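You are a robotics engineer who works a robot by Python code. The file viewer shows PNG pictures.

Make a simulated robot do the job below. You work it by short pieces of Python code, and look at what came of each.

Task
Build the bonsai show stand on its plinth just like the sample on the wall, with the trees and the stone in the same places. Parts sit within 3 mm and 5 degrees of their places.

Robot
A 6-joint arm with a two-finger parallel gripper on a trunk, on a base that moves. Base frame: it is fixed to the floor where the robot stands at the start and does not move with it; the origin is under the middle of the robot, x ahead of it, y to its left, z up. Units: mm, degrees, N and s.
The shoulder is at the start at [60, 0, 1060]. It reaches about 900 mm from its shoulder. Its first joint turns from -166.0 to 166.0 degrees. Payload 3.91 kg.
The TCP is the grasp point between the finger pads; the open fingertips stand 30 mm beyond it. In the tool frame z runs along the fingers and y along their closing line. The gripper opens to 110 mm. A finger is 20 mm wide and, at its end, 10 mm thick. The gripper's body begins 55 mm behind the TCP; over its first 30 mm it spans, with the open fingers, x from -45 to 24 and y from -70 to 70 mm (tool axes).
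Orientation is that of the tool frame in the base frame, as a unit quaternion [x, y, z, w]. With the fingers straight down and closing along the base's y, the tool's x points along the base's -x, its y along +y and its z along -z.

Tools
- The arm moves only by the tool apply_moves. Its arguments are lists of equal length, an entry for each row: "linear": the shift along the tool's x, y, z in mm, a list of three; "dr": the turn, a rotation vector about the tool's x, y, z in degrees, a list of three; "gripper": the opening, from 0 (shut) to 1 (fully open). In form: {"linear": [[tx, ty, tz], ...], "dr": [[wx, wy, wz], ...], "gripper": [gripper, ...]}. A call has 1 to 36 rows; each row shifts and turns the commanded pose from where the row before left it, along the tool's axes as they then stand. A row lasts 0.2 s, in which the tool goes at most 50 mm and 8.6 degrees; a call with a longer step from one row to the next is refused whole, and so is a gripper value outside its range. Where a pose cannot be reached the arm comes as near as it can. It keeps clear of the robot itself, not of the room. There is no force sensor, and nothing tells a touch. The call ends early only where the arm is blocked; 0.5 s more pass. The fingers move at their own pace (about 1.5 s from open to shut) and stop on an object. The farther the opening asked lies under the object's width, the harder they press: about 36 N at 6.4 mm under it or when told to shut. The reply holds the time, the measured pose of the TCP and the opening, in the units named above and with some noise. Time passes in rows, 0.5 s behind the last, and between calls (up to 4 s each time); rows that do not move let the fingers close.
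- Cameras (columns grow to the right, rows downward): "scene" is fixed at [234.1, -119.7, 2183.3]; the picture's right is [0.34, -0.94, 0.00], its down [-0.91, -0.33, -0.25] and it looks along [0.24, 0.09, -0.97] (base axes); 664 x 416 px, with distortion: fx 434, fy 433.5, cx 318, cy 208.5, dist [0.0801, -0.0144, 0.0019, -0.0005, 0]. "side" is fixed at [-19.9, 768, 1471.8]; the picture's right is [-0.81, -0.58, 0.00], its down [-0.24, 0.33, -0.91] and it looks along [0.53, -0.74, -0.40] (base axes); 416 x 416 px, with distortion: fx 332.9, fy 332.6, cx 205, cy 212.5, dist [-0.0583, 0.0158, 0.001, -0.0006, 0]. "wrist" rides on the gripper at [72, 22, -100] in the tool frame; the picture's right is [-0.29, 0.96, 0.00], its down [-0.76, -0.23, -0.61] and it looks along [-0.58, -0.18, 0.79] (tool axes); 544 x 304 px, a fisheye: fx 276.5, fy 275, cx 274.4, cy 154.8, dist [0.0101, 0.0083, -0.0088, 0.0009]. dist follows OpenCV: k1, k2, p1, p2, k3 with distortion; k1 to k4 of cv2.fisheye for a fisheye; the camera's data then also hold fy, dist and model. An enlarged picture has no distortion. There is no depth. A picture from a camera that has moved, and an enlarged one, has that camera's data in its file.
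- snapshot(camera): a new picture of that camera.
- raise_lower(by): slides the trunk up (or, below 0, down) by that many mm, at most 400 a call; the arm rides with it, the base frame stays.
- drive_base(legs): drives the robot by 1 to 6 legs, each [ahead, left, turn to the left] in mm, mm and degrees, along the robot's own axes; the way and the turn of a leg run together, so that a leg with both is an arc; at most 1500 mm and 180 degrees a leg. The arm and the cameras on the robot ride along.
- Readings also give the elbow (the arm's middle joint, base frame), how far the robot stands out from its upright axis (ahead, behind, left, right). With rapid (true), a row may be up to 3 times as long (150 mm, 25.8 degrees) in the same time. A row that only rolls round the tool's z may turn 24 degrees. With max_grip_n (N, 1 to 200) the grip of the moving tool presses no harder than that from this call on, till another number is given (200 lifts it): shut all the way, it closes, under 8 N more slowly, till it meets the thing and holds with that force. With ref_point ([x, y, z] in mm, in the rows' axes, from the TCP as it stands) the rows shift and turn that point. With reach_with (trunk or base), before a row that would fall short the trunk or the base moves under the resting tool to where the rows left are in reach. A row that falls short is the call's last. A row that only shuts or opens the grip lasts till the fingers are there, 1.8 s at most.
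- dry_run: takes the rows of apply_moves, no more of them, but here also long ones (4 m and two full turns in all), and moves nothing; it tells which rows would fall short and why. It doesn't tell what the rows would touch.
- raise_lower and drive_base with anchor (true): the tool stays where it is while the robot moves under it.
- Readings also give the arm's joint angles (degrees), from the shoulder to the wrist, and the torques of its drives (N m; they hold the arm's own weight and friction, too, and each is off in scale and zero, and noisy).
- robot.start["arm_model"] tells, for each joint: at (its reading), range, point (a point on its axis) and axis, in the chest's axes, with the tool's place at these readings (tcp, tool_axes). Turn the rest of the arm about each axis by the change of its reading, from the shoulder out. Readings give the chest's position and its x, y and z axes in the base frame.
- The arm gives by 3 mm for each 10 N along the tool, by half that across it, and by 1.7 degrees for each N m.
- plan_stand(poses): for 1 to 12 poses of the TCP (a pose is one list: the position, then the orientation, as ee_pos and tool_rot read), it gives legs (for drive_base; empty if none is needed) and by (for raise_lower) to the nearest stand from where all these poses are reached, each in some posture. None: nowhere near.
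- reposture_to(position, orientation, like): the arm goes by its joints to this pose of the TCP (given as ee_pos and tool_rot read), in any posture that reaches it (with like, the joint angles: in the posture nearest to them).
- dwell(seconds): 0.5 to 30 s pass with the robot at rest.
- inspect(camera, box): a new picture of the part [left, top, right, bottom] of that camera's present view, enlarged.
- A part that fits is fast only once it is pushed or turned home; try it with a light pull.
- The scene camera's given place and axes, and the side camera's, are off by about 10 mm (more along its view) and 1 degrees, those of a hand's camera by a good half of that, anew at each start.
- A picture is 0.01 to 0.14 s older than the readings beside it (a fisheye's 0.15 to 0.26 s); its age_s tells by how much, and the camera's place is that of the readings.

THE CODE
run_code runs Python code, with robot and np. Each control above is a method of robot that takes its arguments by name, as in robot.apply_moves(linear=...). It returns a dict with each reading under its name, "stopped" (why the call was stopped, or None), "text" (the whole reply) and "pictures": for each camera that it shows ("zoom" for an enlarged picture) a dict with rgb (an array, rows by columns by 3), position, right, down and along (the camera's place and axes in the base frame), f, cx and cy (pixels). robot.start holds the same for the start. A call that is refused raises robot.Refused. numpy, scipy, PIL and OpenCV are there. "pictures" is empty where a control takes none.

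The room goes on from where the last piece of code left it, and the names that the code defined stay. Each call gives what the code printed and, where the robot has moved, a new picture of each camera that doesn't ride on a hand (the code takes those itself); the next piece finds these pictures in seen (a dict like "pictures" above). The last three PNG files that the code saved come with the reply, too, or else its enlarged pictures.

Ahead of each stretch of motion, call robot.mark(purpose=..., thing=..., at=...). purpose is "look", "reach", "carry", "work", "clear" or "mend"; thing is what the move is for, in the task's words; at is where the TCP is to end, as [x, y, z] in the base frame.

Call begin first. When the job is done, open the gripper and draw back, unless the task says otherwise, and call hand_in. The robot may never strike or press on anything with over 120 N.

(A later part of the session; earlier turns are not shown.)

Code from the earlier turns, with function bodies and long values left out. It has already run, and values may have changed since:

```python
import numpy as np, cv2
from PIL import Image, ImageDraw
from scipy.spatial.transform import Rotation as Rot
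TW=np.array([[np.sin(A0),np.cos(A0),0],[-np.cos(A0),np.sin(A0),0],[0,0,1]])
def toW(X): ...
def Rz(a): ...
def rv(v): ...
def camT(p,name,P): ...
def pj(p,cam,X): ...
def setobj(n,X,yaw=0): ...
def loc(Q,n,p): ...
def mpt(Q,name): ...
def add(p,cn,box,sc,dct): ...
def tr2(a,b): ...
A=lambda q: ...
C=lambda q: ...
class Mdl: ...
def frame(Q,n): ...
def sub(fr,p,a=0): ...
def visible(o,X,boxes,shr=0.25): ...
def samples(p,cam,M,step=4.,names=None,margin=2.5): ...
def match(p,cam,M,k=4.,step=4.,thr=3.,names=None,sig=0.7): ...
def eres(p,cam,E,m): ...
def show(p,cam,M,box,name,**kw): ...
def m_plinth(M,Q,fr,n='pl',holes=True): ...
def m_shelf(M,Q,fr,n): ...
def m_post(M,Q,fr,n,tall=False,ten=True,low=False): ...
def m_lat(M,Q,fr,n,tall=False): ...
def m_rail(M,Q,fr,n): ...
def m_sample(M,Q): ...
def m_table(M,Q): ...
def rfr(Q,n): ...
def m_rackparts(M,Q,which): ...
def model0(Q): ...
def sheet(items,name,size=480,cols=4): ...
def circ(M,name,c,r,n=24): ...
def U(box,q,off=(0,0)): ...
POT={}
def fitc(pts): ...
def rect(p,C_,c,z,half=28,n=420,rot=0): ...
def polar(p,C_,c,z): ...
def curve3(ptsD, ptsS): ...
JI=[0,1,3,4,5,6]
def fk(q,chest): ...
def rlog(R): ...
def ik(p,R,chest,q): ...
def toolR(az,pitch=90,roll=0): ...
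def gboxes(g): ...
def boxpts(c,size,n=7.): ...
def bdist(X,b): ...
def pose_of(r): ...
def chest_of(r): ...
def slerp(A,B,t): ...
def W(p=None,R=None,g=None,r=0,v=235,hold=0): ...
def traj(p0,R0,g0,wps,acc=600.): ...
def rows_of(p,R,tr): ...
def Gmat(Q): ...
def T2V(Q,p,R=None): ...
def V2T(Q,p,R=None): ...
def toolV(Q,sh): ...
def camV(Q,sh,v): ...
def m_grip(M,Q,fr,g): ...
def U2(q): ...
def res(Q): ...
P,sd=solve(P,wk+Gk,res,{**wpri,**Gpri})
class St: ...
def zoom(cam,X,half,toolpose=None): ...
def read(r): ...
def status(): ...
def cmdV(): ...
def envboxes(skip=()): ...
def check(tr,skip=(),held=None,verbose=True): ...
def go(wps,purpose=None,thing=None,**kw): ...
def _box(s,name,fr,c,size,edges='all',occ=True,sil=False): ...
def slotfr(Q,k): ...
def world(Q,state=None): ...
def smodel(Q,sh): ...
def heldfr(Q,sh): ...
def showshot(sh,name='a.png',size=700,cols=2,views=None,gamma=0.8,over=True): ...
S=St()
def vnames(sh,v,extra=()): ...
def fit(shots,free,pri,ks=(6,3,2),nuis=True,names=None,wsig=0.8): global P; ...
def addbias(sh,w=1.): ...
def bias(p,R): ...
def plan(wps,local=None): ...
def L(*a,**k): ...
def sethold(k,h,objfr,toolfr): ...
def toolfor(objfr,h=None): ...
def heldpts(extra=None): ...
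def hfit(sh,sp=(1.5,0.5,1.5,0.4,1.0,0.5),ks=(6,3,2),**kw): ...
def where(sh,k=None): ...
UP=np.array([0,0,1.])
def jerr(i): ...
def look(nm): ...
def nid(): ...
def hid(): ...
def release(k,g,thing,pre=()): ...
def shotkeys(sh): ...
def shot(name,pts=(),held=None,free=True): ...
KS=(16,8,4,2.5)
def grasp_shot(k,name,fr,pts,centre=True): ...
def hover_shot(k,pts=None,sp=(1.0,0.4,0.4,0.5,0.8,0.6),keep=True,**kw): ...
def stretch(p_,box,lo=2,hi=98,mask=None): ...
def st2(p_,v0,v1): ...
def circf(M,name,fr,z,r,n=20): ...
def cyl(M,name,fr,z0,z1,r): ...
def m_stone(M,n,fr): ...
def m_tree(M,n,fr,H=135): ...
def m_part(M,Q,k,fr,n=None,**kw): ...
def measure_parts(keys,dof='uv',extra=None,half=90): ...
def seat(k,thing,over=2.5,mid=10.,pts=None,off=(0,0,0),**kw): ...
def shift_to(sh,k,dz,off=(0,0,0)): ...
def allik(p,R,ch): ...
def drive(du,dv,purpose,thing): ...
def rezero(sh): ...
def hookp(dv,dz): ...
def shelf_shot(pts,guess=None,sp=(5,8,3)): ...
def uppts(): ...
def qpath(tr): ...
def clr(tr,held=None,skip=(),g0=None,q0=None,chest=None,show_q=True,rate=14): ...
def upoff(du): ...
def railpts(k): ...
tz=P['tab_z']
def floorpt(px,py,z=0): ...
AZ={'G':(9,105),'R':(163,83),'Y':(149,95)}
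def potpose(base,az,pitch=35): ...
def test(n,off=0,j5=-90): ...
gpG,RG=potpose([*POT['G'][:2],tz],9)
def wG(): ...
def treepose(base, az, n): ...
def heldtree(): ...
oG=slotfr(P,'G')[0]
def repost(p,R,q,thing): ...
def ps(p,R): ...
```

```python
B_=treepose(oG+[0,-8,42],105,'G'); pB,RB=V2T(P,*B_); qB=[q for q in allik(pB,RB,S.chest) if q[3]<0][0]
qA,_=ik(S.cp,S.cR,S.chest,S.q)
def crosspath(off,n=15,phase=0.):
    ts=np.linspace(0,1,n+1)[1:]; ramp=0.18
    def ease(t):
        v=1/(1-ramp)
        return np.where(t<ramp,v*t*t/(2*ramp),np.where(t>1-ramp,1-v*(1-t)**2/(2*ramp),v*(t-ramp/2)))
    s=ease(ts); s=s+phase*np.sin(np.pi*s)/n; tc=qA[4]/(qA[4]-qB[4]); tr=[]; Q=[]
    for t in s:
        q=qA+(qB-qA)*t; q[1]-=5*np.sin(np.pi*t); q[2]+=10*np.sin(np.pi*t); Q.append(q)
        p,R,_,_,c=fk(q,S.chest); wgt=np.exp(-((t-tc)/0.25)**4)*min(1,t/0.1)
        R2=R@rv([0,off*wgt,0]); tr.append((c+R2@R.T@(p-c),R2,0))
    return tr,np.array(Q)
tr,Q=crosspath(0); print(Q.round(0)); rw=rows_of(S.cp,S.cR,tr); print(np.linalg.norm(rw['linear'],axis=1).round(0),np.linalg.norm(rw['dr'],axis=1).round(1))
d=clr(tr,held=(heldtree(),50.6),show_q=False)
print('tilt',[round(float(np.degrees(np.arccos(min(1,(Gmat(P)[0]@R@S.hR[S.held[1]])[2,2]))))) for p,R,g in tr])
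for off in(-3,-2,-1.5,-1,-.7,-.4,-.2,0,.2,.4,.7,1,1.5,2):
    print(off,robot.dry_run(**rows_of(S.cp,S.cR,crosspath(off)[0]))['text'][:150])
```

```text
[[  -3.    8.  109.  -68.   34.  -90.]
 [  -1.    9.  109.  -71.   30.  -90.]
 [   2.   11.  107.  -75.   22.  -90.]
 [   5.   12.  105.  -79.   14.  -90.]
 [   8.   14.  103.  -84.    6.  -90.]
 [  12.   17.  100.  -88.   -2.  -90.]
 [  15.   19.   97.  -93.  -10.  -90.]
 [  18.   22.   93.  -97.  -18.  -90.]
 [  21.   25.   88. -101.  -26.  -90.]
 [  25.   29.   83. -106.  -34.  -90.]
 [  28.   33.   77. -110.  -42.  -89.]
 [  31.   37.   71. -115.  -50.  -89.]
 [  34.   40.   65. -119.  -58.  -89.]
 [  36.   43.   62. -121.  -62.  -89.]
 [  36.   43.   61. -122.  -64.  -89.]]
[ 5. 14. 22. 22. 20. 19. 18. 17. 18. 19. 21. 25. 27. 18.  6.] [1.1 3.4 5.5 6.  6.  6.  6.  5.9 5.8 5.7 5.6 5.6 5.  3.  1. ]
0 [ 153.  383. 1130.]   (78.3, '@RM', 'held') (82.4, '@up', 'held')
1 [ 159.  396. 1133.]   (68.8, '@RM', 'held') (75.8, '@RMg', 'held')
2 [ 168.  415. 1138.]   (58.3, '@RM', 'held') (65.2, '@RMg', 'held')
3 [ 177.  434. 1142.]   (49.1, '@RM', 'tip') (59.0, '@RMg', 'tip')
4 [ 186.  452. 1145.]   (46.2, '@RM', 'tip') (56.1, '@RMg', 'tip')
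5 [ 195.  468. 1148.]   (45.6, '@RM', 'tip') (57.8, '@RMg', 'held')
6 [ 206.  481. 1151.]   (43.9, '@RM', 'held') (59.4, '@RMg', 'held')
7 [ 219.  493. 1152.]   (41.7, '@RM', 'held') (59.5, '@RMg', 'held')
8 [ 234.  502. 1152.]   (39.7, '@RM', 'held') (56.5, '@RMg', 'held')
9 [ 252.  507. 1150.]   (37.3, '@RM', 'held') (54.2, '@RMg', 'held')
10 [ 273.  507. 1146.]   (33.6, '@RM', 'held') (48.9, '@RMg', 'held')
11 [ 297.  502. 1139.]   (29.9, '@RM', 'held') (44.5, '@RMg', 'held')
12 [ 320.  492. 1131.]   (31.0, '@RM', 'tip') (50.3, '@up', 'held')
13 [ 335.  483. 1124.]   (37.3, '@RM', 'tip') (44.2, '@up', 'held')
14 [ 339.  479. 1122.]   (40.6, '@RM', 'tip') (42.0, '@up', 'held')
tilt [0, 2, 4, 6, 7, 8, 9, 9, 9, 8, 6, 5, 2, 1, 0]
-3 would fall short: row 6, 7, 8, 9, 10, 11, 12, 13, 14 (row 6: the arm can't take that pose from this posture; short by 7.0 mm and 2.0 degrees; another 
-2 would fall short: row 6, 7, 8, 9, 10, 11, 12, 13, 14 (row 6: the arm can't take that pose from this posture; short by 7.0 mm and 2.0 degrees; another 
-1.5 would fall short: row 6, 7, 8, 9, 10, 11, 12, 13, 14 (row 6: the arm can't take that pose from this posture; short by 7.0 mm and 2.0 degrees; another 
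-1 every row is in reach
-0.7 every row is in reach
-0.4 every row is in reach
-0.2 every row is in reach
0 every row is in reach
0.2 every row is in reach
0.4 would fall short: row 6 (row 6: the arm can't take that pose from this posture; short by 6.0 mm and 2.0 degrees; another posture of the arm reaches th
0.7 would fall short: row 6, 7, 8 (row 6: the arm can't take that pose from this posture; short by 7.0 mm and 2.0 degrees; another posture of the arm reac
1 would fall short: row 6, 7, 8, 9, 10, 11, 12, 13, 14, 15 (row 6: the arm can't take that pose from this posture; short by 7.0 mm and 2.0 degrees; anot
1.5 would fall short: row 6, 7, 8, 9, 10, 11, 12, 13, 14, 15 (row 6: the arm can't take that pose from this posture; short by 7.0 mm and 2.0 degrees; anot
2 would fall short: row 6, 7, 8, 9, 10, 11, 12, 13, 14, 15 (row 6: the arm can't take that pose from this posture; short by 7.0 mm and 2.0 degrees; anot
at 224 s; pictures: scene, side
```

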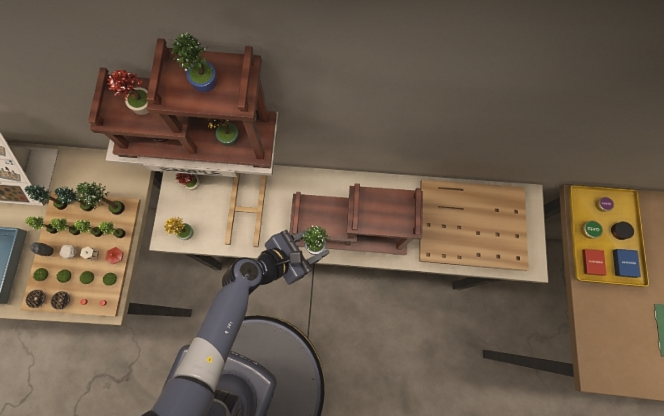

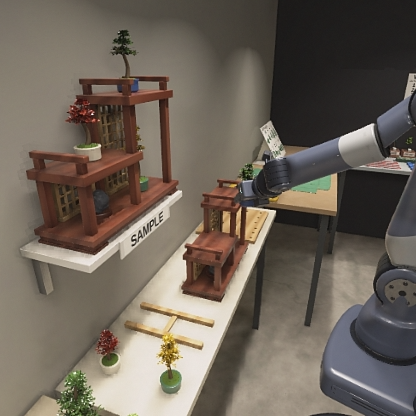

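```python
def gorows(tr,purpose,thing):
    robot.mark(purpose=purpose,thing=thing,at=[round(float(x),1) for x in toW(tr[-1][0])])
    r=robot.apply_moves(**rows_of(S.cp,S.cR,tr)); S.prev=(S.cp,S.cR); S.cp,S.cR,S.g=tr[-1]; read(r); status()
    if r['stopped']: print(r['text'])
    return r
tr,Q=crosspath(-0.45); tr=tr+[tr[-1]]*3
t=robot.dry_run(**rows_of(S.cp,S.cR,tr))['text']; assert 'every row' in t
r=gorows(tr,'carry','green tree'); print(r['text'])
def treepts(n,dz=0):
    o=slotfr(P,n)[0]+[0,0,dz]
    return [('side',o+[0,0,40],80),('scene',o+[0,-10,25],75),('wrist',o+[0,0,25],65)]
sh=shot(nid(),treepts('G',40),S.held); showshot(sh)
```

```text
t 227.9 stopped None | V [ 337.77  478.87 1120.19] | meas-cmd [-1.63 -0.39 -1.75] rot [-0.16  0.13 -0.18] | gap 50.6 | q [  36.   43.   61. -122.  -63.  -89.] | tq [ -0.67 -20.08  -8.05   0.77   0.07   0.08]
clock: 227.9
ee_pos: [551.4, -198.5, 1114.8]
tool_rot: [0.855, 0.233, 0.446, -0.122]
finger_gap: 50.6
joint angles: [36.3, 43.1, 0.0, 61.3, -122.1, -63.2, -89.3]
joint torques: [-0.67, -20.08, -0.01, -8.05, 0.77, 0.07, 0.08]
elbow: [151.9, -95.3, 1345.6]
joints allow a turn about the tool's z of: [260.0, -80.0]
trunk travel left (down, up): [-500.0, 90.0]
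robot x, y, heading: [-89.6, 43.7, -0.7]
stands out: [688.0, 296.0, 296.0, 384.0]
chest position: [-90.2, 42.3, 1059.3]
chest axes: [[1.0, -0.0054, -0.0008], [0.0054, 1.0, 0.0003], [0.0008, -0.0003, 1.0]]
at 228 s; pictures: scene, side, a.png
```

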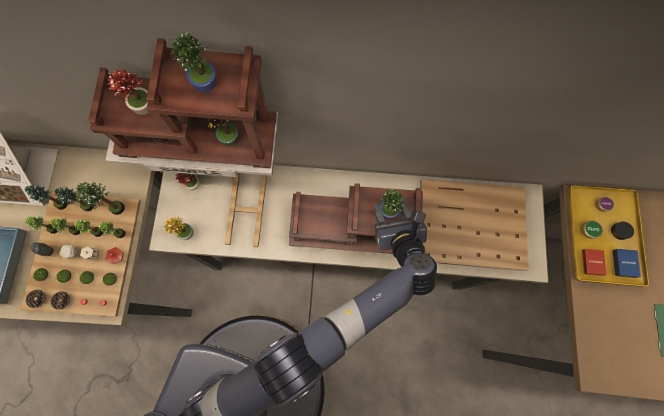

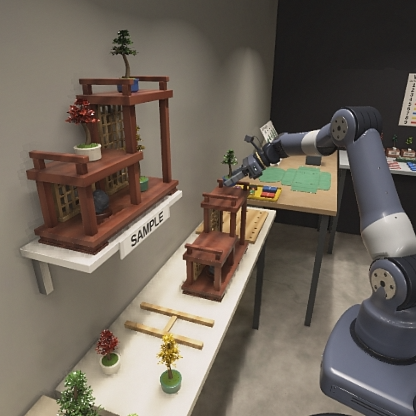

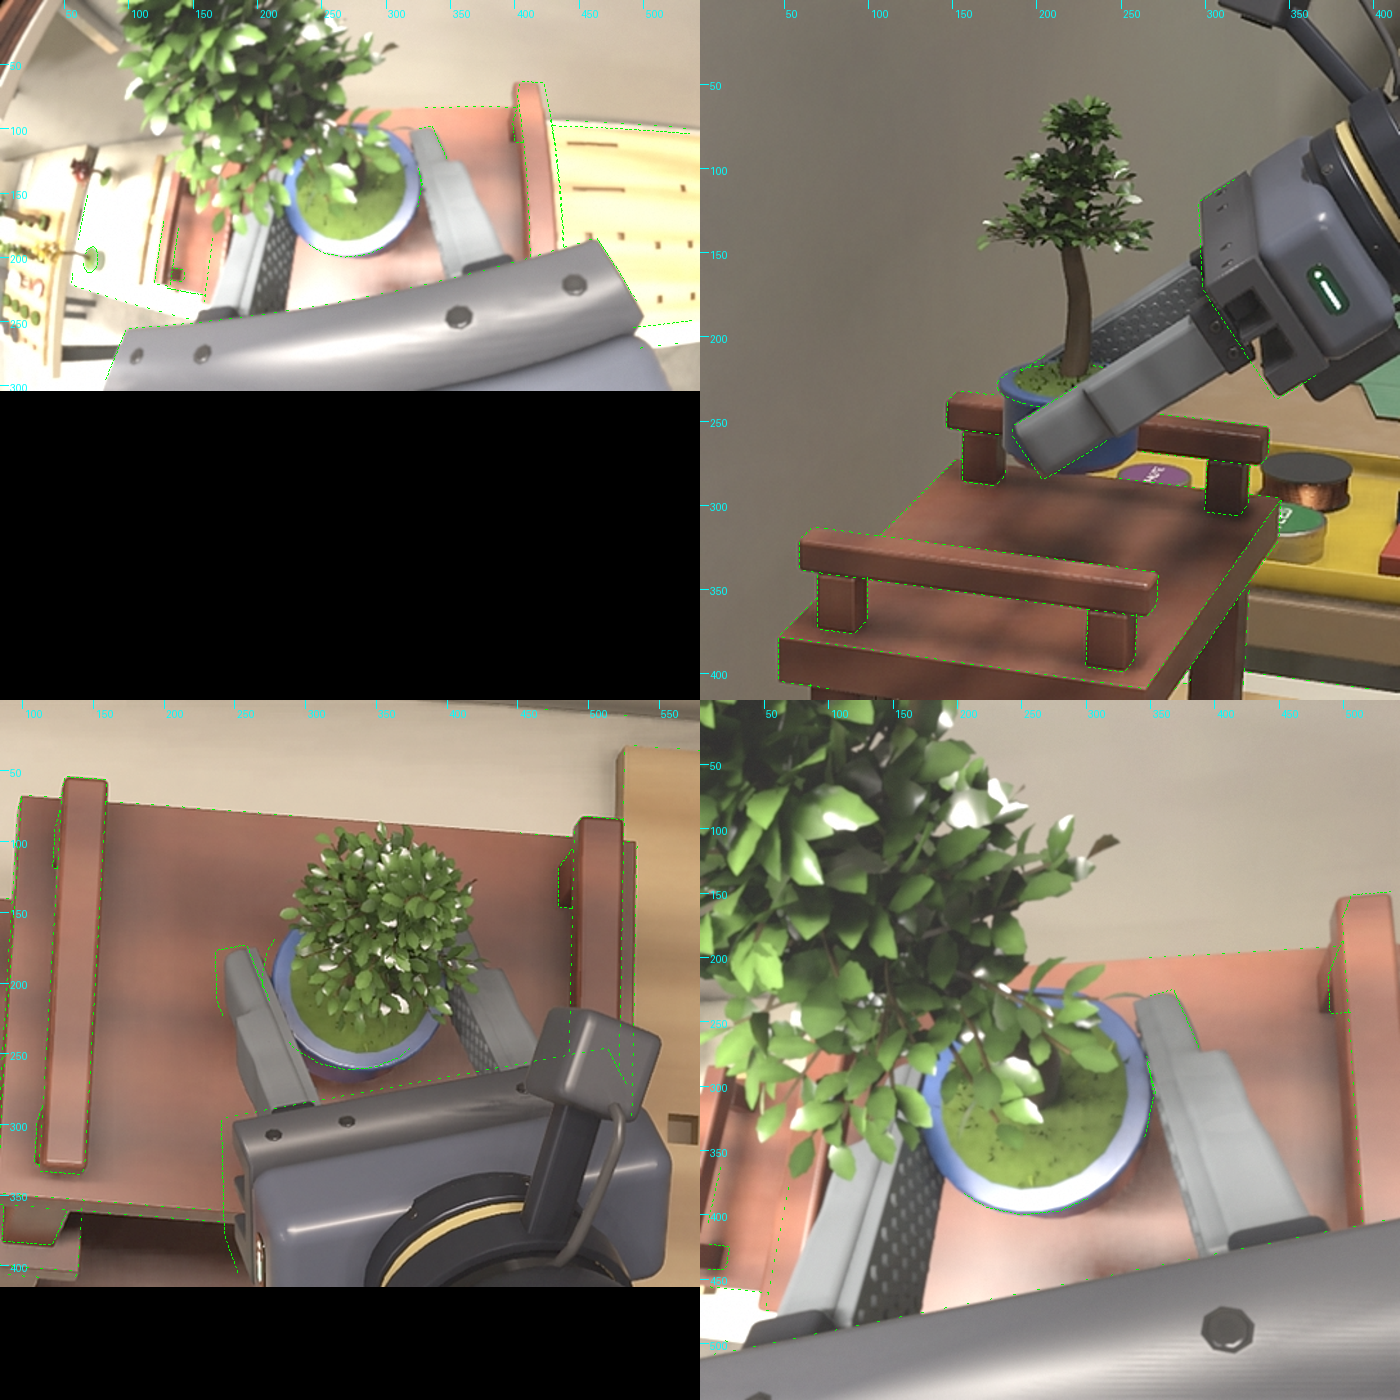

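```python
TSP=(.7,.4,.7,.7,1.0,.05)
hfit(sh,sp=TSP,ks=(24,)+KS); addbias(sh); where(sh)
def treecmp(n,fr_now,name='a.png',hs=(0,28,50,70,100,130)):
    O=Image.new('RGB',(1400,1400)); zs={'Y':0,'R':P['H']+P['shT'],'G':2*(P['H']+P['shT'])}[n]
    for j,base in enumerate([np.array([*POT[n][2:4],P['S_z']+zs]),fr_now]):
        for i,cam in enumerate(['side','scene']):
            z=zoom(cam,base+[0,0,68],80); c=camT(z,cam,P); im=Image.fromarray((255*(z['rgb']/255.)**0.7).astype(np.uint8)); 
            q=np.array([pj(z,c,base+[0,0,h]) for h in hs]).reshape(-1,2); s=np.linalg.norm(base+[0,0,68]-c[0])/z['f']
            ctr=np.array(pj(z,c,base+[0,0,68])).ravel(); hw=80/s; k=350/hw
            im=im.transform((700,700),Image.EXTENT,(ctr[0]-hw+.5,ctr[1]-hw+.5,ctr[0]+hw+.5,ctr[1]+hw+.5),Image.BICUBIC); dr=ImageDraw.Draw(im)
            q=(q-ctr)*k+350; dr.line([tuple(x) for x in q],fill=(0,255,255))
            for x in q: dr.ellipse([x[0]-3,x[1]-3,x[0]+3,x[1]+3],outline=(255,0,255))
            dv=base+[0,0,68]-c[0]; dr.text((5,5),'az %.0f el %.0f'%(np.degrees(np.arctan2(dv[1],dv[0])),np.degrees(np.arcsin(dv[2]/np.linalg.norm(dv)))))
            O.paste(im,(700*j,700*i))
    O.save(name)
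treecmp('G',heldfr(P,sh)[0])
```

```text
s102 [('wrist', 231, 0.45), ('side', 67, 0.29), ('scene', 95, 0.25), ('wrist', 143, 0.3)] [ 3.03 -0.48  0.64 -0.15 -0.09 -0.21] 0.47
h100_0 -18.45(0.25) | h100_1 -0.01(0.21) | h100_2 26.98(0.39) | h100_3 0.05(0.57) | h100_4 -0.38(0.61) | h100_5 0.00(0.05)
bias [ 1.39 -0.88 -1.11] [-0.18 -0.15 -0.18] actual V [ 340.8   478.39 1120.83]
part - place [ 1.43 -8.51 41.14] rot [-0.55 -0.22 -0.14]
at 228 s; pictures: a.png
```

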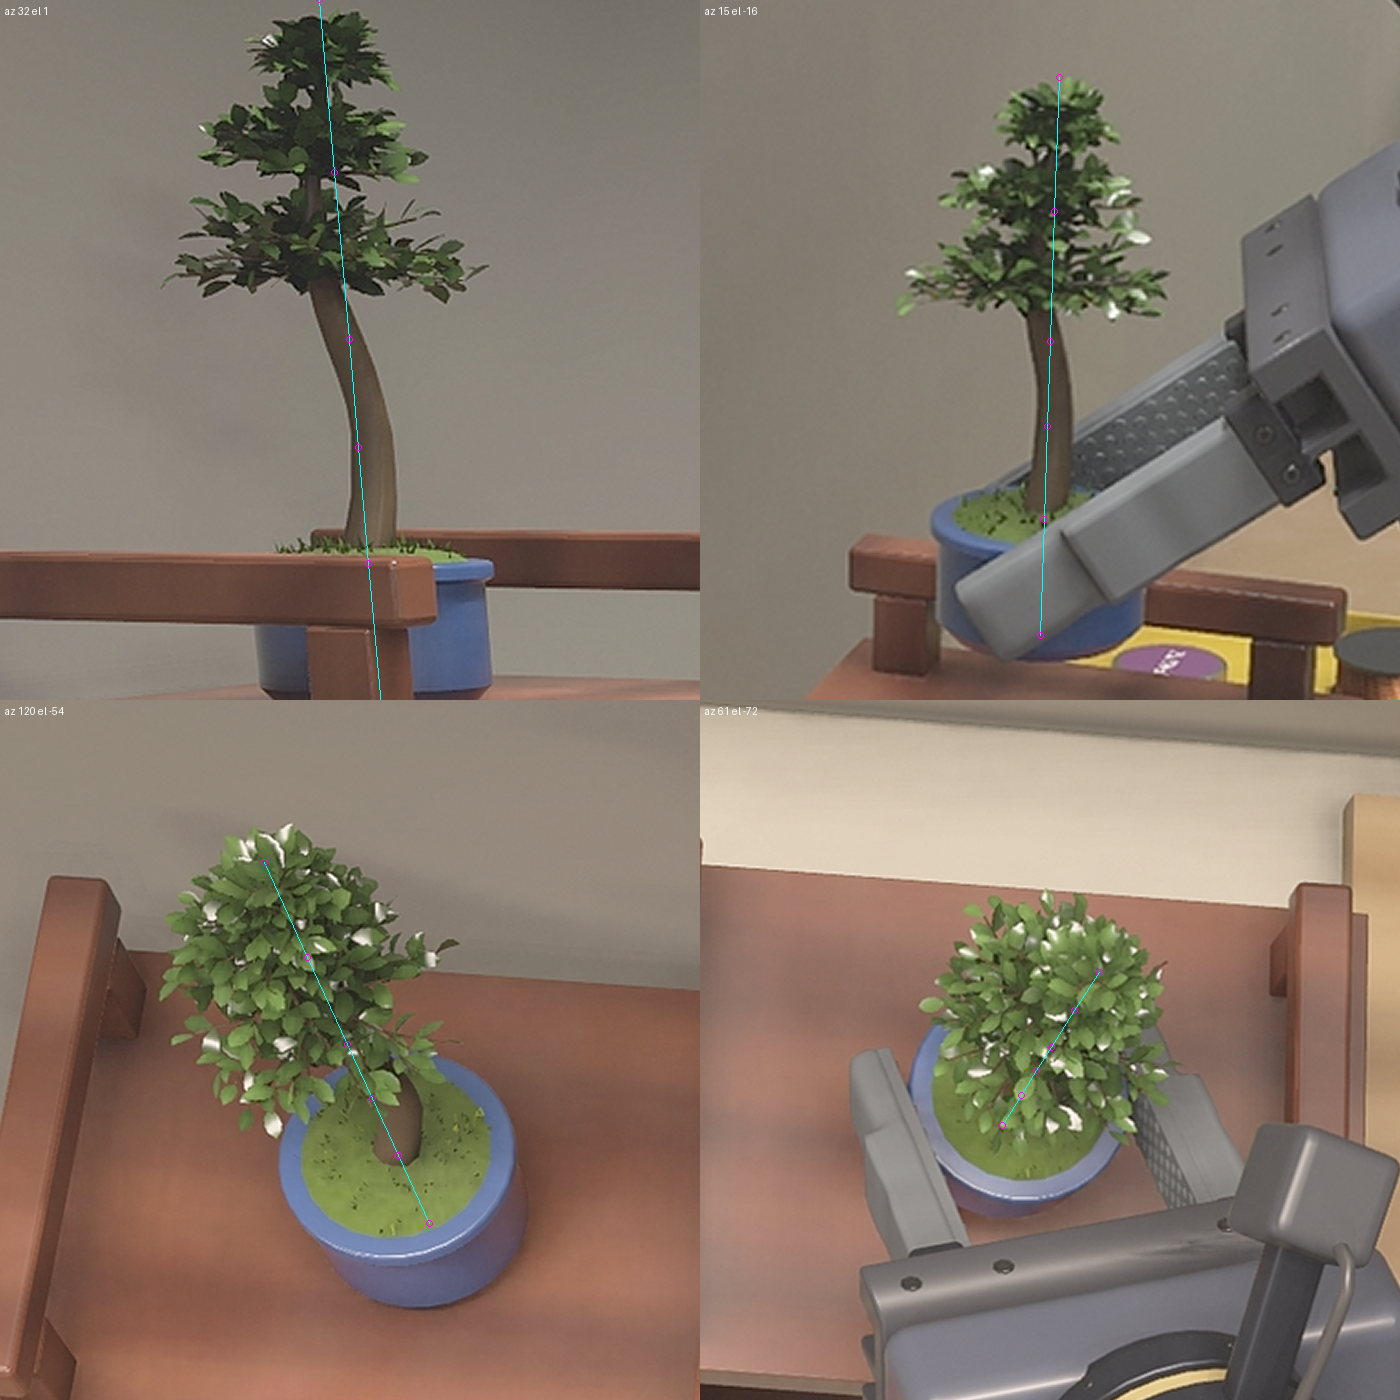

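```python
h=S.held[1]; S.h0={k:P[k] for k in S.h0}
tp,tR=toolfor(sub(slotfr(P,'G'),(-0.2,0.1,0.1)))
w=[L(tp+12*UP,tR,v=70,r=8),L(tp-0.6*UP,v=22,hold=3)]
d=clr(plan(w),held=(heldtree(),50.6),skip=['@up'])
go(w,'carry','green tree')
sh=shot(nid(),treepts('G'),S.held); hfit(sh,sp=TSP,ks=KS); where(sh); print('tool-seat',toolV(P,sh)[0]-tp); showshot(sh)
```

```text
0 [ 339.  482. 1111.] [  36.   44.   61. -121.  -63.  -91.]  (37.3, '@RM', 'tip') (37.9, '@RR', 'fin')
1 [ 338.  486. 1099.] [  36.   45.   62. -120.  -62.  -92.]  (30.1, '@RR', 'rail') (34.7, '@RM', 'tip')
2 [ 338.  487. 1092.] [  36.   46.   62. -120.  -61.  -93.]  (22.4, '@RR', 'rail') (33.0, '@RM', 'tip')
3 [ 338.  488. 1088.] [  36.   46.   62. -119.  -61.  -94.]  (18.6, '@RR', 'rail') (29.5, '@RRg', 'rail')
4 [ 338.  488. 1084.] [  36.   46.   63. -119.  -61.  -94.]  (14.9, '@RR', 'rail') (25.6, '@RRg', 'rail')
5 [ 338.  488. 1080.] [  36.   47.   63. -119.  -60.  -95.]  (11.6, '@RR', 'rail') (22.1, '@RRg', 'rail')
6 [ 338.  488. 1080.] [  36.   47.   63. -119.  -60.  -95.]  (11.6, '@RR', 'rail') (22.1, '@RRg', 'rail')
7 [ 338.  488. 1080.] [  36.   47.   63. -119.  -60.  -95.]  (11.6, '@RR', 'rail') (22.1, '@RRg', 'rail')
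8 [ 338.  488. 1080.] [  36.   47.   63. -119.  -60.  -95.]  (11.6, '@RR', 'rail') (22.1, '@RRg', 'rail')
t 229.8 stopped None | V [ 337.6   487.2  1079.59] | meas-cmd [-0.37 -0.39 -0.6 ] rot [-0.25 -0.09 -0.3 ] | gap 50.6 | q [  36.   46.   63. -119.  -60.  -94.] | tq [ -0.26 -21.09  -8.33   0.81  -0.1    0.06]
s103 [('wrist', 244, 0.36), ('side', 57, 0.26), ('scene', 86, 0.21), ('wrist', 126, 0.28)] [ 1.59 -1.3   0.3  -0.1  -0.1  -0.17] 0.18
h100_0 -18.21(0.25) | h100_1 -0.04(0.21) | h100_2 26.89(0.41) | h100_3 0.07(0.57) | h100_4 -0.25(0.63) | h100_5 0.00(0.05)
part - place [-0.31 -0.73  0.53] rot [ 0.01 -0.11 -0.09]
tool-seat [-0.17 -0.82  0.22]
at 230 s; pictures: scene, side, a.png
```

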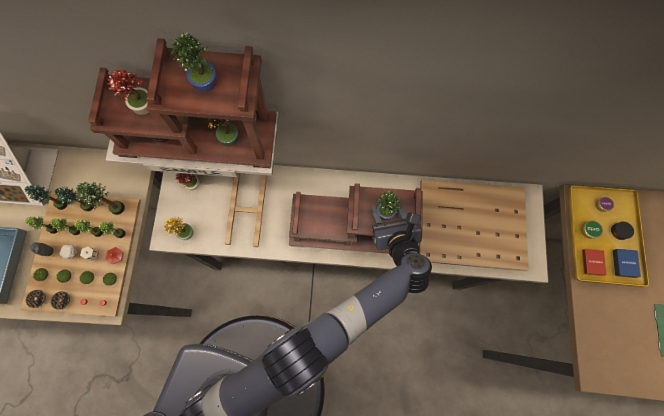

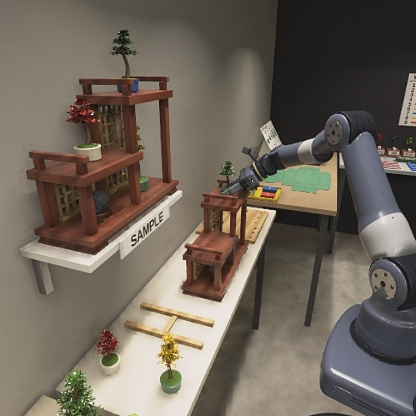

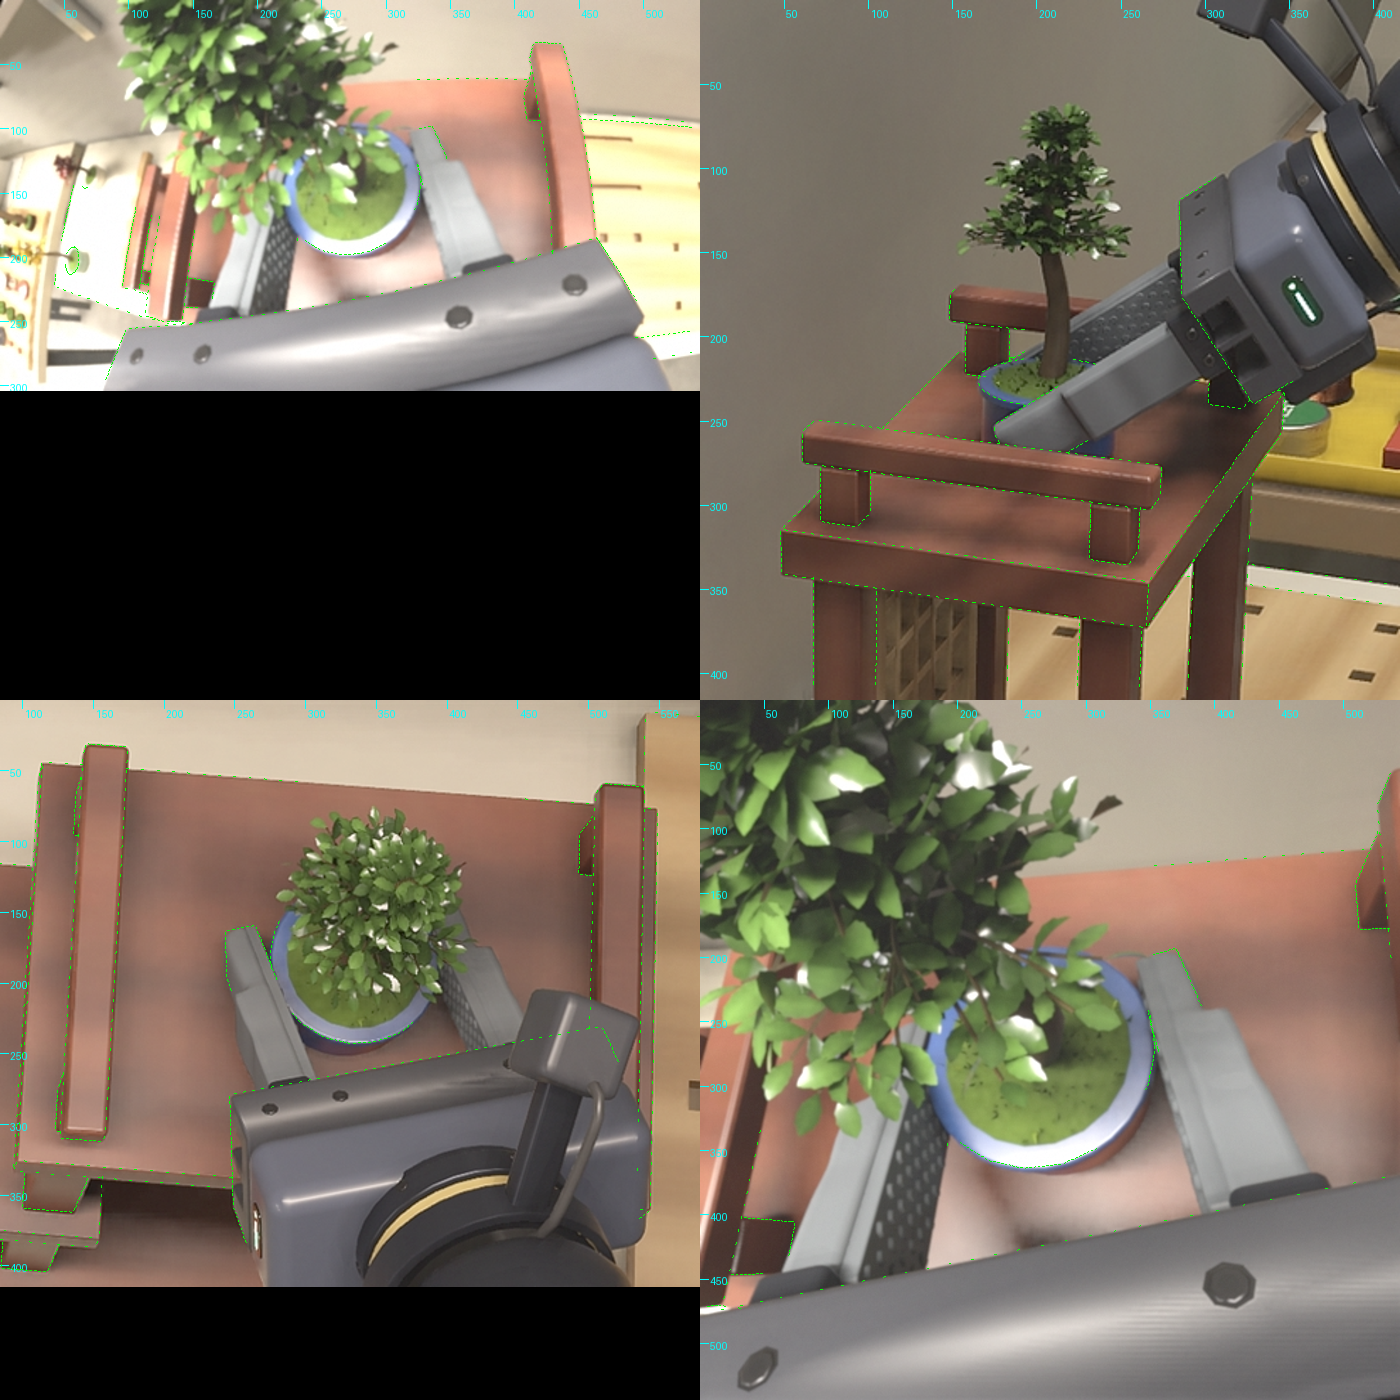

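```python
p0,R0=toolV(P,sh); addbias(sh)
gpR,RR_=potpose([*POT['R'][:2],tz],163)
w=[L(p0-58*R0[:,2],g=66,v=130,r=22),W([250,372,1095],toolR(113,35),r=70),W([10,425,975],toolR(138,35),r=90),W([-150,560,880],toolR(159,35),r=40),W(gpR-70*RR_[:,2],RR_,r=15),W(gpR-45*RR_[:,2],RR_,v=120,hold=3)]
S.built.append('G'); d=clr(plan(w+[W(gpR)]),g0=66); S.built.remove('G')
print(robot.dry_run(**rows_of(S.cp,S.cR,plan(w+[W(gpR)])))['text'])
```

```text
bias [ 1.22 -1.7  -0.3 ] [-0.29 -0.3  -0.29] actual V [ 339.19  485.9  1079.89]
0 [ 342.  474. 1090.] [  37.   45.   64. -119.  -62.  -95.]  (6.8, '@Gpot', 'tip') (14.0, '@Gcrown', 'fin')
1 [ 346.  453. 1104.] [  39.   43.   65. -120.  -64.  -95.]  (13.4, '@Gcrown', 'tip') (15.4, '@Gpot', 'tip')
2 [ 332.  429. 1110.] [  41.   40.   70. -120.  -66.  -98.]  (12.7, '@Gcrown', 'tip') (22.5, '@Gpot', 'tip')
3 [ 295.  405. 1103.] [  41.   35.   79. -119.  -66. -103.]  (20.4, '@RM', 'tip') (29.1, '@up', 'tip')
4 [ 254.  386. 1093.] [  40.   31.   87. -118.  -67. -108.]  (14.1, '@RM', 'tip') (22.4, '@up', 'tip')
5 [ 211.  383. 1076.] [  38.   29.   93. -117.  -66. -113.]  (13.7, '@up', 'tip') (16.3, '@RM', 'tip')
6 [ 170.  391. 1056.] [  34.   30.   97. -115.  -64. -118.]  (33.1, '@up', 'fin') (43.9, '@RM', 'fin')
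7 [ 130.  400. 1036.] [  29.   30.  100. -113.  -62. -122.]  (57.8, '@up', 'rail') (63.0, '@RL', 'tip')
8 [  89.  409. 1016.] [  24.   32.  103. -111.  -60. -126.]  (26.5, '@RL', 'tip') (37.7, '@RLg', 'tip')
9 [ 49. 420. 995.] [  19.   34.  104. -108.  -58. -129.]  (20.4, '@RL', 'tip') (28.3, '@RLg', 'tip')
10 [ 11. 436. 975.] [  13.   38.  103. -105.  -56. -132.]  (22.7, '@RL', 'rail') (34.8, '@RLg', 'rail')
11 [-25. 457. 955.] [   7.   42.  100. -104.  -55. -133.]  (25.3, '@RL', 'rail') (33.7, '@RLg', 'rail')
12 [-58. 483. 936.] [   2.   47.   95. -103.  -55. -133.]  (26.0, '@RL', 'neck') (34.5, '@RLg', 'neck')
13 [-90. 510. 917.] [  -2.   52.   89. -104.  -55. -132.]  (22.0, '@RL', 'wrist') (32.2, '@RLg', 'wrist')
14 [-122.  537.  898.] [  -6.   57.   81. -105.  -55. -129.]  (24.5, '@RL', 'wrist') (35.4, '@RLg', 'fore')
15 [-155.  563.  879.] [ -10.   63.   73. -107.  -56. -126.]  (27.5, '@RL', 'wrist') (39.6, '@RLg', 'wrist')
16 [-187.  588.  861.] [ -13.   68.   64. -109.  -57. -122.]  (25.3, 'treeRcrown', 'tip') (48.9, '@RL', 'wrist')
17 [-208.  599.  849.] [ -16.   71.   60. -109.  -57. -120.]  (16.0, 'treeRcrown', 'tip') (29.3, 'treeRpot', 'tip')
18 [-219.  603.  840.] [ -17.   73.   59. -109.  -56. -120.]  (15.8, 'treeRcrown', 'tip') (18.1, 'treeRpot', 'tip')
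19 [-219.  603.  840.] [ -17.   73.   59. -109.  -56. -120.]  (15.8, 'treeRcrown', 'tip') (18.1, 'treeRpot', 'tip')
20 [-219.  603.  840.] [ -17.   73.   59. -109.  -56. -120.]  (15.8, 'treeRcrown', 'tip') (18.1, 'treeRpot', 'tip')
21 [-219.  603.  840.] [ -17.   73.   59. -109.  -56. -120.]  (15.8, 'treeRcrown', 'tip') (18.1, 'treeRpot', 'tip')
22 [-229.  606.  833.] [ -18.   74.   57. -108.  -55. -120.]  (11.8, 'treeRpot', 'tip') (15.6, 'treeRcrown', 'fin')
23 [-247.  611.  820.] [ -19.   76.   55. -108.  -54. -119.]  (7.4, 'treeRpot', 'tip') (10.4, 'tab', 'tip')
24 [-255.  614.  815.] [ -20.   77.   53. -107.  -54. -118.]  (4.7, 'tab', 'tip') (6.9, 'treeRpot', 'tip')
every row is in reach
at 230 s; pictures: scene, side
```

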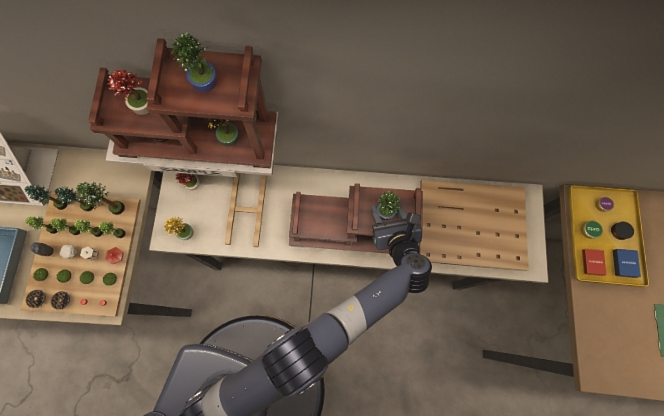

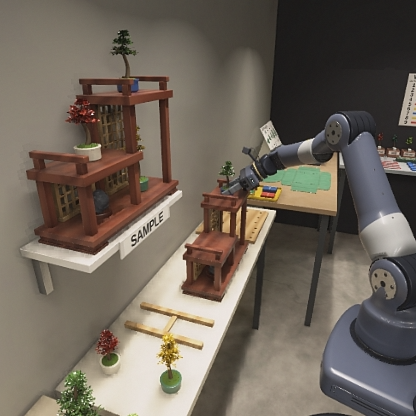

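```python
w=[L(p0-72*R0[:,2],g=66,v=140,r=24),W([245,352,1108],toolR(113,35),r=70),W([-5,405,995],toolR(135,35),r=90),W([-158,555,888],toolR(157,35),r=40),W(gpR-70*RR_[:,2],RR_,r=15),W(gpR-45*RR_[:,2],RR_,v=120,hold=3)]
S.built.append('G'); d=clr(plan(w),g0=66,show_q=False); S.built.remove('G')
assert min(d[3:15])>22
release('G',66,'green tree')
go(w,'reach','red tree')
cR_=np.array([*POT['R'][:2],tz+20])
rpts=[('side',cR_+[10,0,30],80),('scene',cR_+[20,0,0],80),('wrist',cR_,70)]
sh=shot(nid(),rpts); fit([sh],[],{},ks=(24,)+KS); addbias(sh)
print('off',toolV(P,sh)[0]-(gpR-45*RR_[:,2]),rlog(toolV(P,sh)[1]@RR_.T))
measure_parts(['G'])
showshot(sh)
```

```text
0 [ 342.  474. 1090.]   (6.8, '@Gpot', 'tip') (14.0, '@Gcrown', 'fin')
1 [ 347.  452. 1106.]   (13.9, '@Gcrown', 'tip') (17.0, '@Gpot', 'tip')
2 [ 345.  428. 1118.]   (9.4, '@Gcrown', 'tip') (31.1, '@RR', 'tip')
3 [ 313.  402. 1116.]   (27.5, '@Gcrown', 'tip') (30.7, '@RM', 'tip')
4 [ 274.  378. 1111.]   (42.4, '@RM', 'tip') (43.0, '@up', 'tip')
5 [ 232.  364. 1100.]   (29.1, '@RM', 'tip') (40.1, '@RMg', 'tip')
6 [ 189.  365. 1084.]   (38.6, '@up', 'tip') (44.8, '@RM', 'tip')
7 [ 148.  374. 1065.]   (61.7, '@up', 'fin') (72.0, '@RM', 'fin')
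8 [ 107.  382. 1046.]   (64.1, '@RL', 'tip') (76.3, '@RLg', 'tip')
9 [  66.  391. 1028.]   (39.0, '@RL', 'tip') (51.1, '@RLg', 'tip')
10 [  26.  404. 1008.]   (44.3, '@RL', 'fin') (53.6, '@RLg', 'tip')
11 [-11. 422. 988.]   (45.5, '@RL', 'rail') (57.2, '@RLg', 'rail')
12 [-45. 446. 968.]   (48.9, '@RL', 'rail') (57.2, '@RLg', 'rail')
13 [-75. 474. 947.]   (47.4, '@RL', 'wrist') (57.1, '@RLg', 'neck')
14 [-104.  503.  927.]   (39.5, '@RL', 'wrist') (48.0, 'sign', 'cam')
15 [-134.  531.  906.]   (39.3, '@RL', 'wrist') (50.7, '@RLg', 'fore')
16 [-163.  560.  885.]   (38.2, '@RL', 'wrist') (53.3, '@RLg', 'wrist')
17 [-190.  587.  863.]   (24.8, 'treeRcrown', 'tip') (50.5, 'sign', 'fore')
18 [-208.  599.  849.]   (16.0, 'treeRcrown', 'tip') (29.2, 'treeRpot', 'tip')
19 [-219.  603.  840.]   (15.8, 'treeRcrown', 'tip') (18.1, 'treeRpot', 'tip')
20 [-219.  603.  840.]   (15.8, 'treeRcrown', 'tip') (18.1, 'treeRpot', 'tip')
21 [-219.  603.  840.]   (15.8, 'treeRcrown', 'tip') (18.1, 'treeRpot', 'tip')
22 [-219.  603.  840.]   (15.8, 'treeRcrown', 'tip') (18.1, 'treeRpot', 'tip')
t 230.7 stopped None | V [ 337.83  487.66 1079.99] | meas-cmd [-0.13  0.06 -0.2 ] rot [ 0.25  0.01 -0.33] | gap 66.2 | q [  36.   46.   64. -118.  -60.  -95.] | tq [  0.06 -19.53  -8.24   0.65  -0.2    0.07]
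t 236.0 stopped None | V [-220.91  603.65  839.3 ] | meas-cmd [-1.49  0.84 -1.16] rot [-0.15 -0.11 -0.3 ] | gap 66.2 | q [ -17.   73.   59. -109.  -56. -120.] | tq [ -0.15 -23.8   -5.91   0.64  -0.57   0.  ]
s104 [('wrist', 104, 0.42), ('side', 61, 0.26), ('scene', 57, 0.1), ('wrist', 88, 0.86)] [ 0.76 -2.07 -0.13  0.21  0.14 -0.24] 0.38

bias [-0.74 -1.23 -1.3 ] [-0.04 -0.01  0.01] actual V [-220.15  601.59  839.16]
off [-1.61 -0.09 -0.93] [0.04 0.24 0.32]
G [-0.76 -0.02 -0.55  0.  ] sd [0.1  0.09 0.19 0.01]
at 236 s; pictures: scene, side, a.png
```

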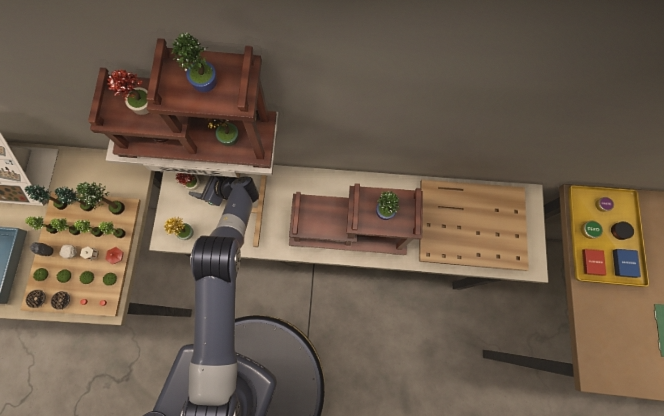

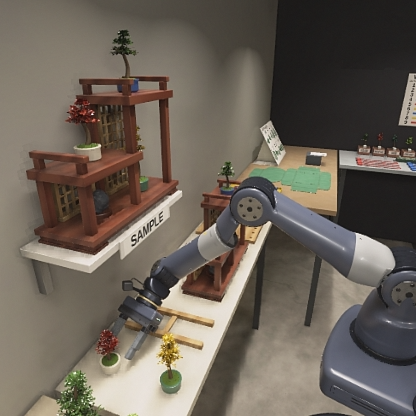

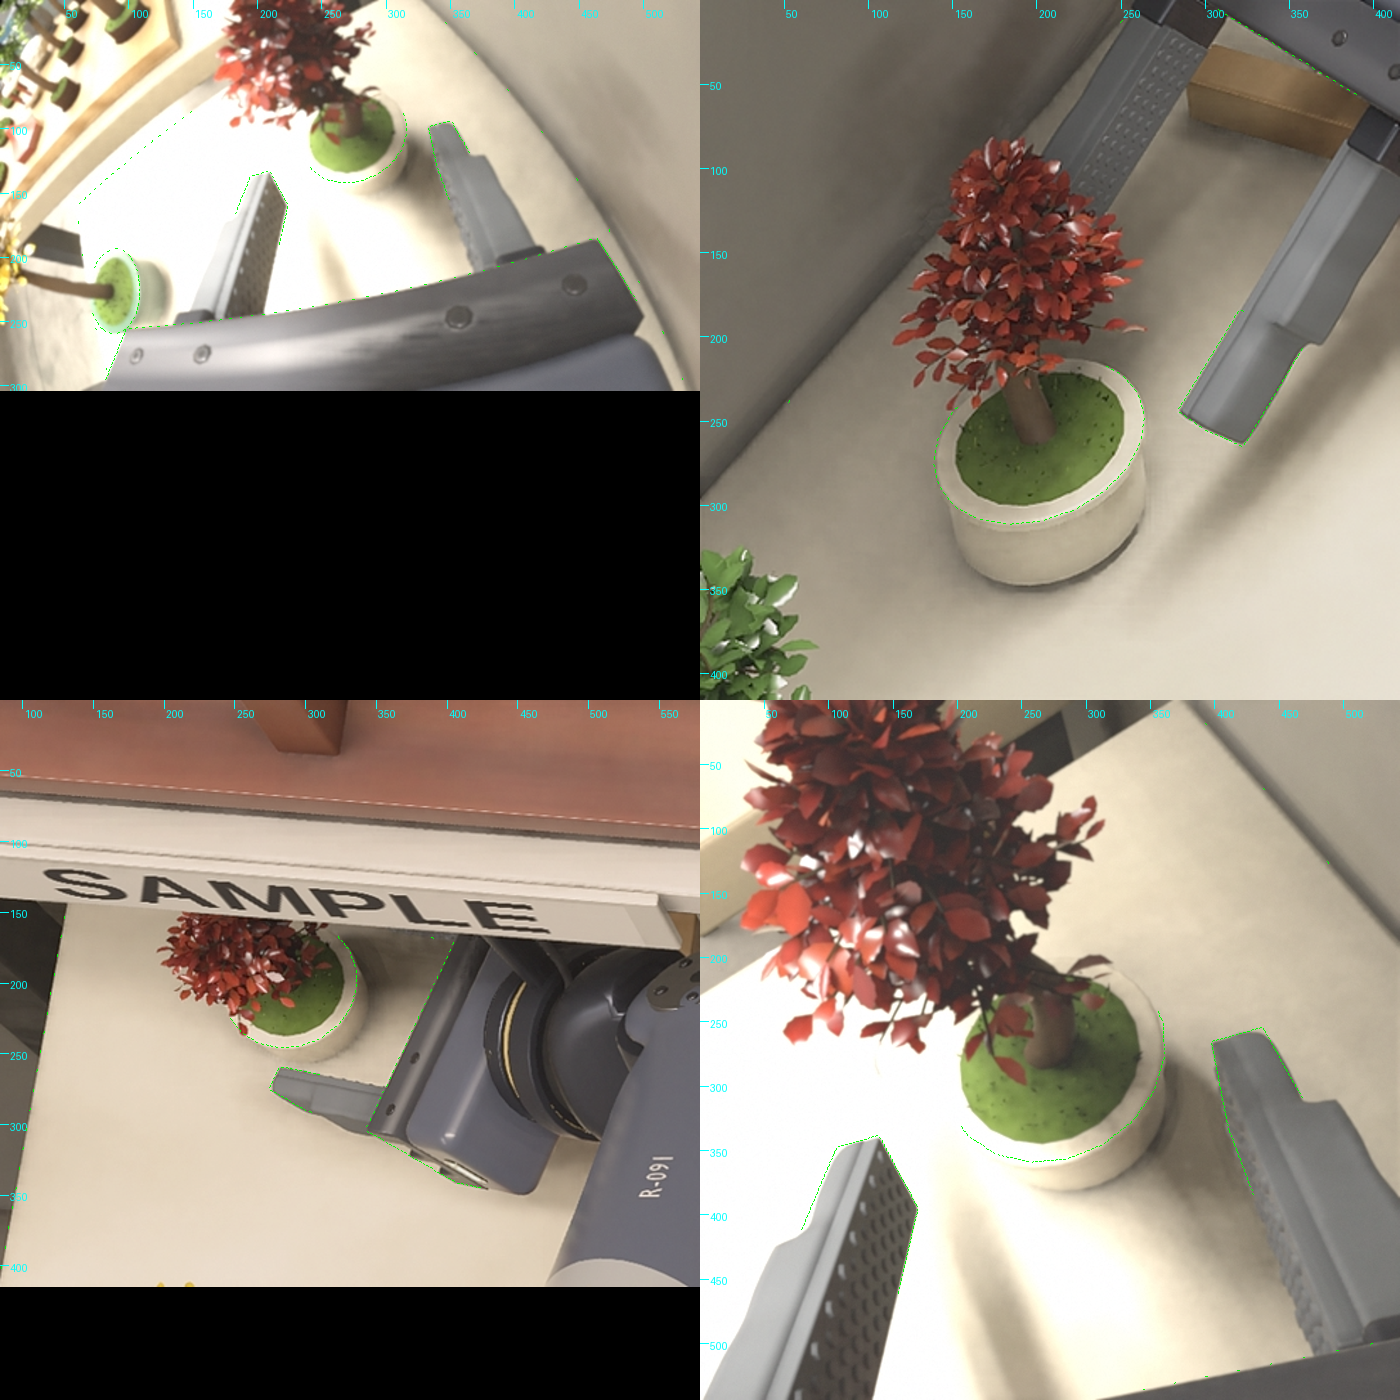

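```python
go([L(gpR+[0,0,0.8],RR_,v=80,hold=1),W(g=0),W(hold=1)],'reach','red tree')
frR=(np.array([*POT['R'][:2],tz]),Rz(80-0.3))
sh=grasp_shot('R','R',frR,rpts)
showshot(sh,views=[1,2,3],cols=3,size=560)
g0=toolV(P,sh)[0]; oR_=slotfr(P,'R')[0]
w=[L(g0+[3,-1,26],v=110,r=18),W(*treepose([-160,520,870],145,'R'),r=70),W(*treepose([-10,420,985],112,'R'),r=80),W(*treepose([150,435,995],88,'R'),r=45),W(*treepose(oR_+[-2,-14,30],83,'R'),r=14),W(*treepose(oR_+[0,0,12],83,'R'),v=80,hold=3)]
tr=plan(w); d=clr(tr,held=(heldtree(),50.6))
print(robot.dry_run(**rows_of(S.cp,S.cR,tr))['text'])
```

```text
t 238.1 stopped None | V [-254.5   615.73  814.  ] | meas-cmd [-1.44  2.05 -2.38] rot [ 0.08  0.09 -0.45] | gap 50.4 | q [ -20.   77.   54. -107.  -53. -118.] | tq [  0.42 -23.04  -5.82   0.32  -0.24  -0.03]
s105 [('wrist', 78, 0.31), ('side', 65, 0.3), ('scene', 59, 0.33), ('wrist', 47, 0.59)] [ 3.33 -1.75  1.44  0.15  0.12 -0.11] -0.0

bias [ 1.88  0.29 -0.94] [ 0.12  0.2  -0.26] actual V [-251.17  613.98  815.44]
in hand [-17.1   -2.34  29.31]
0 [-251.  612.  832.] [ -20.   75.   55. -108.  -54. -118.]  (16.7, 'tab', 'held') (44.7, 'batten', 'box')
1 [-236.  599.  851.] [ -19.   70.   62. -106.  -52. -120.]  (34.9, 'tab', 'held') (50.9, 'sign', 'fore')
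2 [-207.  570.  868.] [ -16.   63.   74. -100.  -49. -126.]  (44.5, 'treeYcrown', 'rail') (52.2, 'tab', 'held')
3 [-177.  540.  886.] [ -14.   57.   85.  -94.  -47. -132.]  (42.8, 'treeYcrown', 'held') (57.8, '@RL', 'wrist')
4 [-146.  512.  907.] [ -11.   51.   94.  -88.  -45. -136.]  (48.1, 'treeYcrown', 'tip') (58.9, '@RL', 'wrist')
5 [-115.  487.  929.] [  -7.   45.  102.  -83.  -43. -139.]  (64.5, 'sign', 'cam') (70.9, '@RL', 'wrist')
6 [-84. 464. 954.] [  -4.   38.  109.  -80.  -41. -140.]  (69.2, 'sign', 'cam') (78.0, '@RL', 'rail')
7 [-52. 441. 979.] [  -0.   31.  114.  -78.  -39. -138.]  (73.1, '@RL', 'rail') (75.4, 'sign', 'held')
8 [ -16.  423. 1001.] [   4.   26.  118.  -78.  -37. -135.]  (72.3, '@RL', 'fin') (77.9, '@RLg', 'fin')
9 [  27.  414. 1015.] [   9.   23.  119.  -78.  -35. -132.]  (43.3, '@RL', 'tip') (50.7, '@RLg', 'tip')
10 [  73.  415. 1022.] [  14.   22.  117.  -78.  -33. -130.]  (26.9, '@RL', 'held') (38.3, '@RLg', 'held')
11 [ 118.  419. 1024.] [  18.   24.  114.  -77.  -30. -128.]  (29.9, '@RL', 'held') (41.1, '@RLg', 'held')
12 [ 156.  440. 1014.] [  18.   28.  110.  -71.  -26. -130.]  (31.7, '@RL', 'tip') (41.2, '@RLg', 'tip')
13 [169. 467. 996.] [  17.   33.  105.  -63.  -24. -134.]  (20.7, '@up', 'rail') (33.6, '@lo', 'held')
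14 [172. 478. 985.] [  16.   36.  104.  -60.  -24. -137.]  (17.1, '@up', 'rail') (22.0, '@lo', 'held')
15 [174. 486. 975.] [  16.   38.  102.  -58.  -24. -139.]  (12.5, '@lo', 'held') (16.8, '@up', 'rail')
16 [174. 486. 975.] [  16.   38.  102.  -58.  -24. -139.]  (12.5, '@lo', 'held') (16.8, '@up', 'rail')
17 [174. 486. 975.] [  16.   38.  102.  -58.  -24. -139.]  (12.5, '@lo', 'held') (16.8, '@up', 'rail')
18 [174. 486. 975.] [  16.   38.  102.  -58.  -24. -139.]  (12.5, '@lo', 'held') (16.8, '@up', 'rail')
every row is in reach
at 238 s; pictures: scene, side, a.png
```

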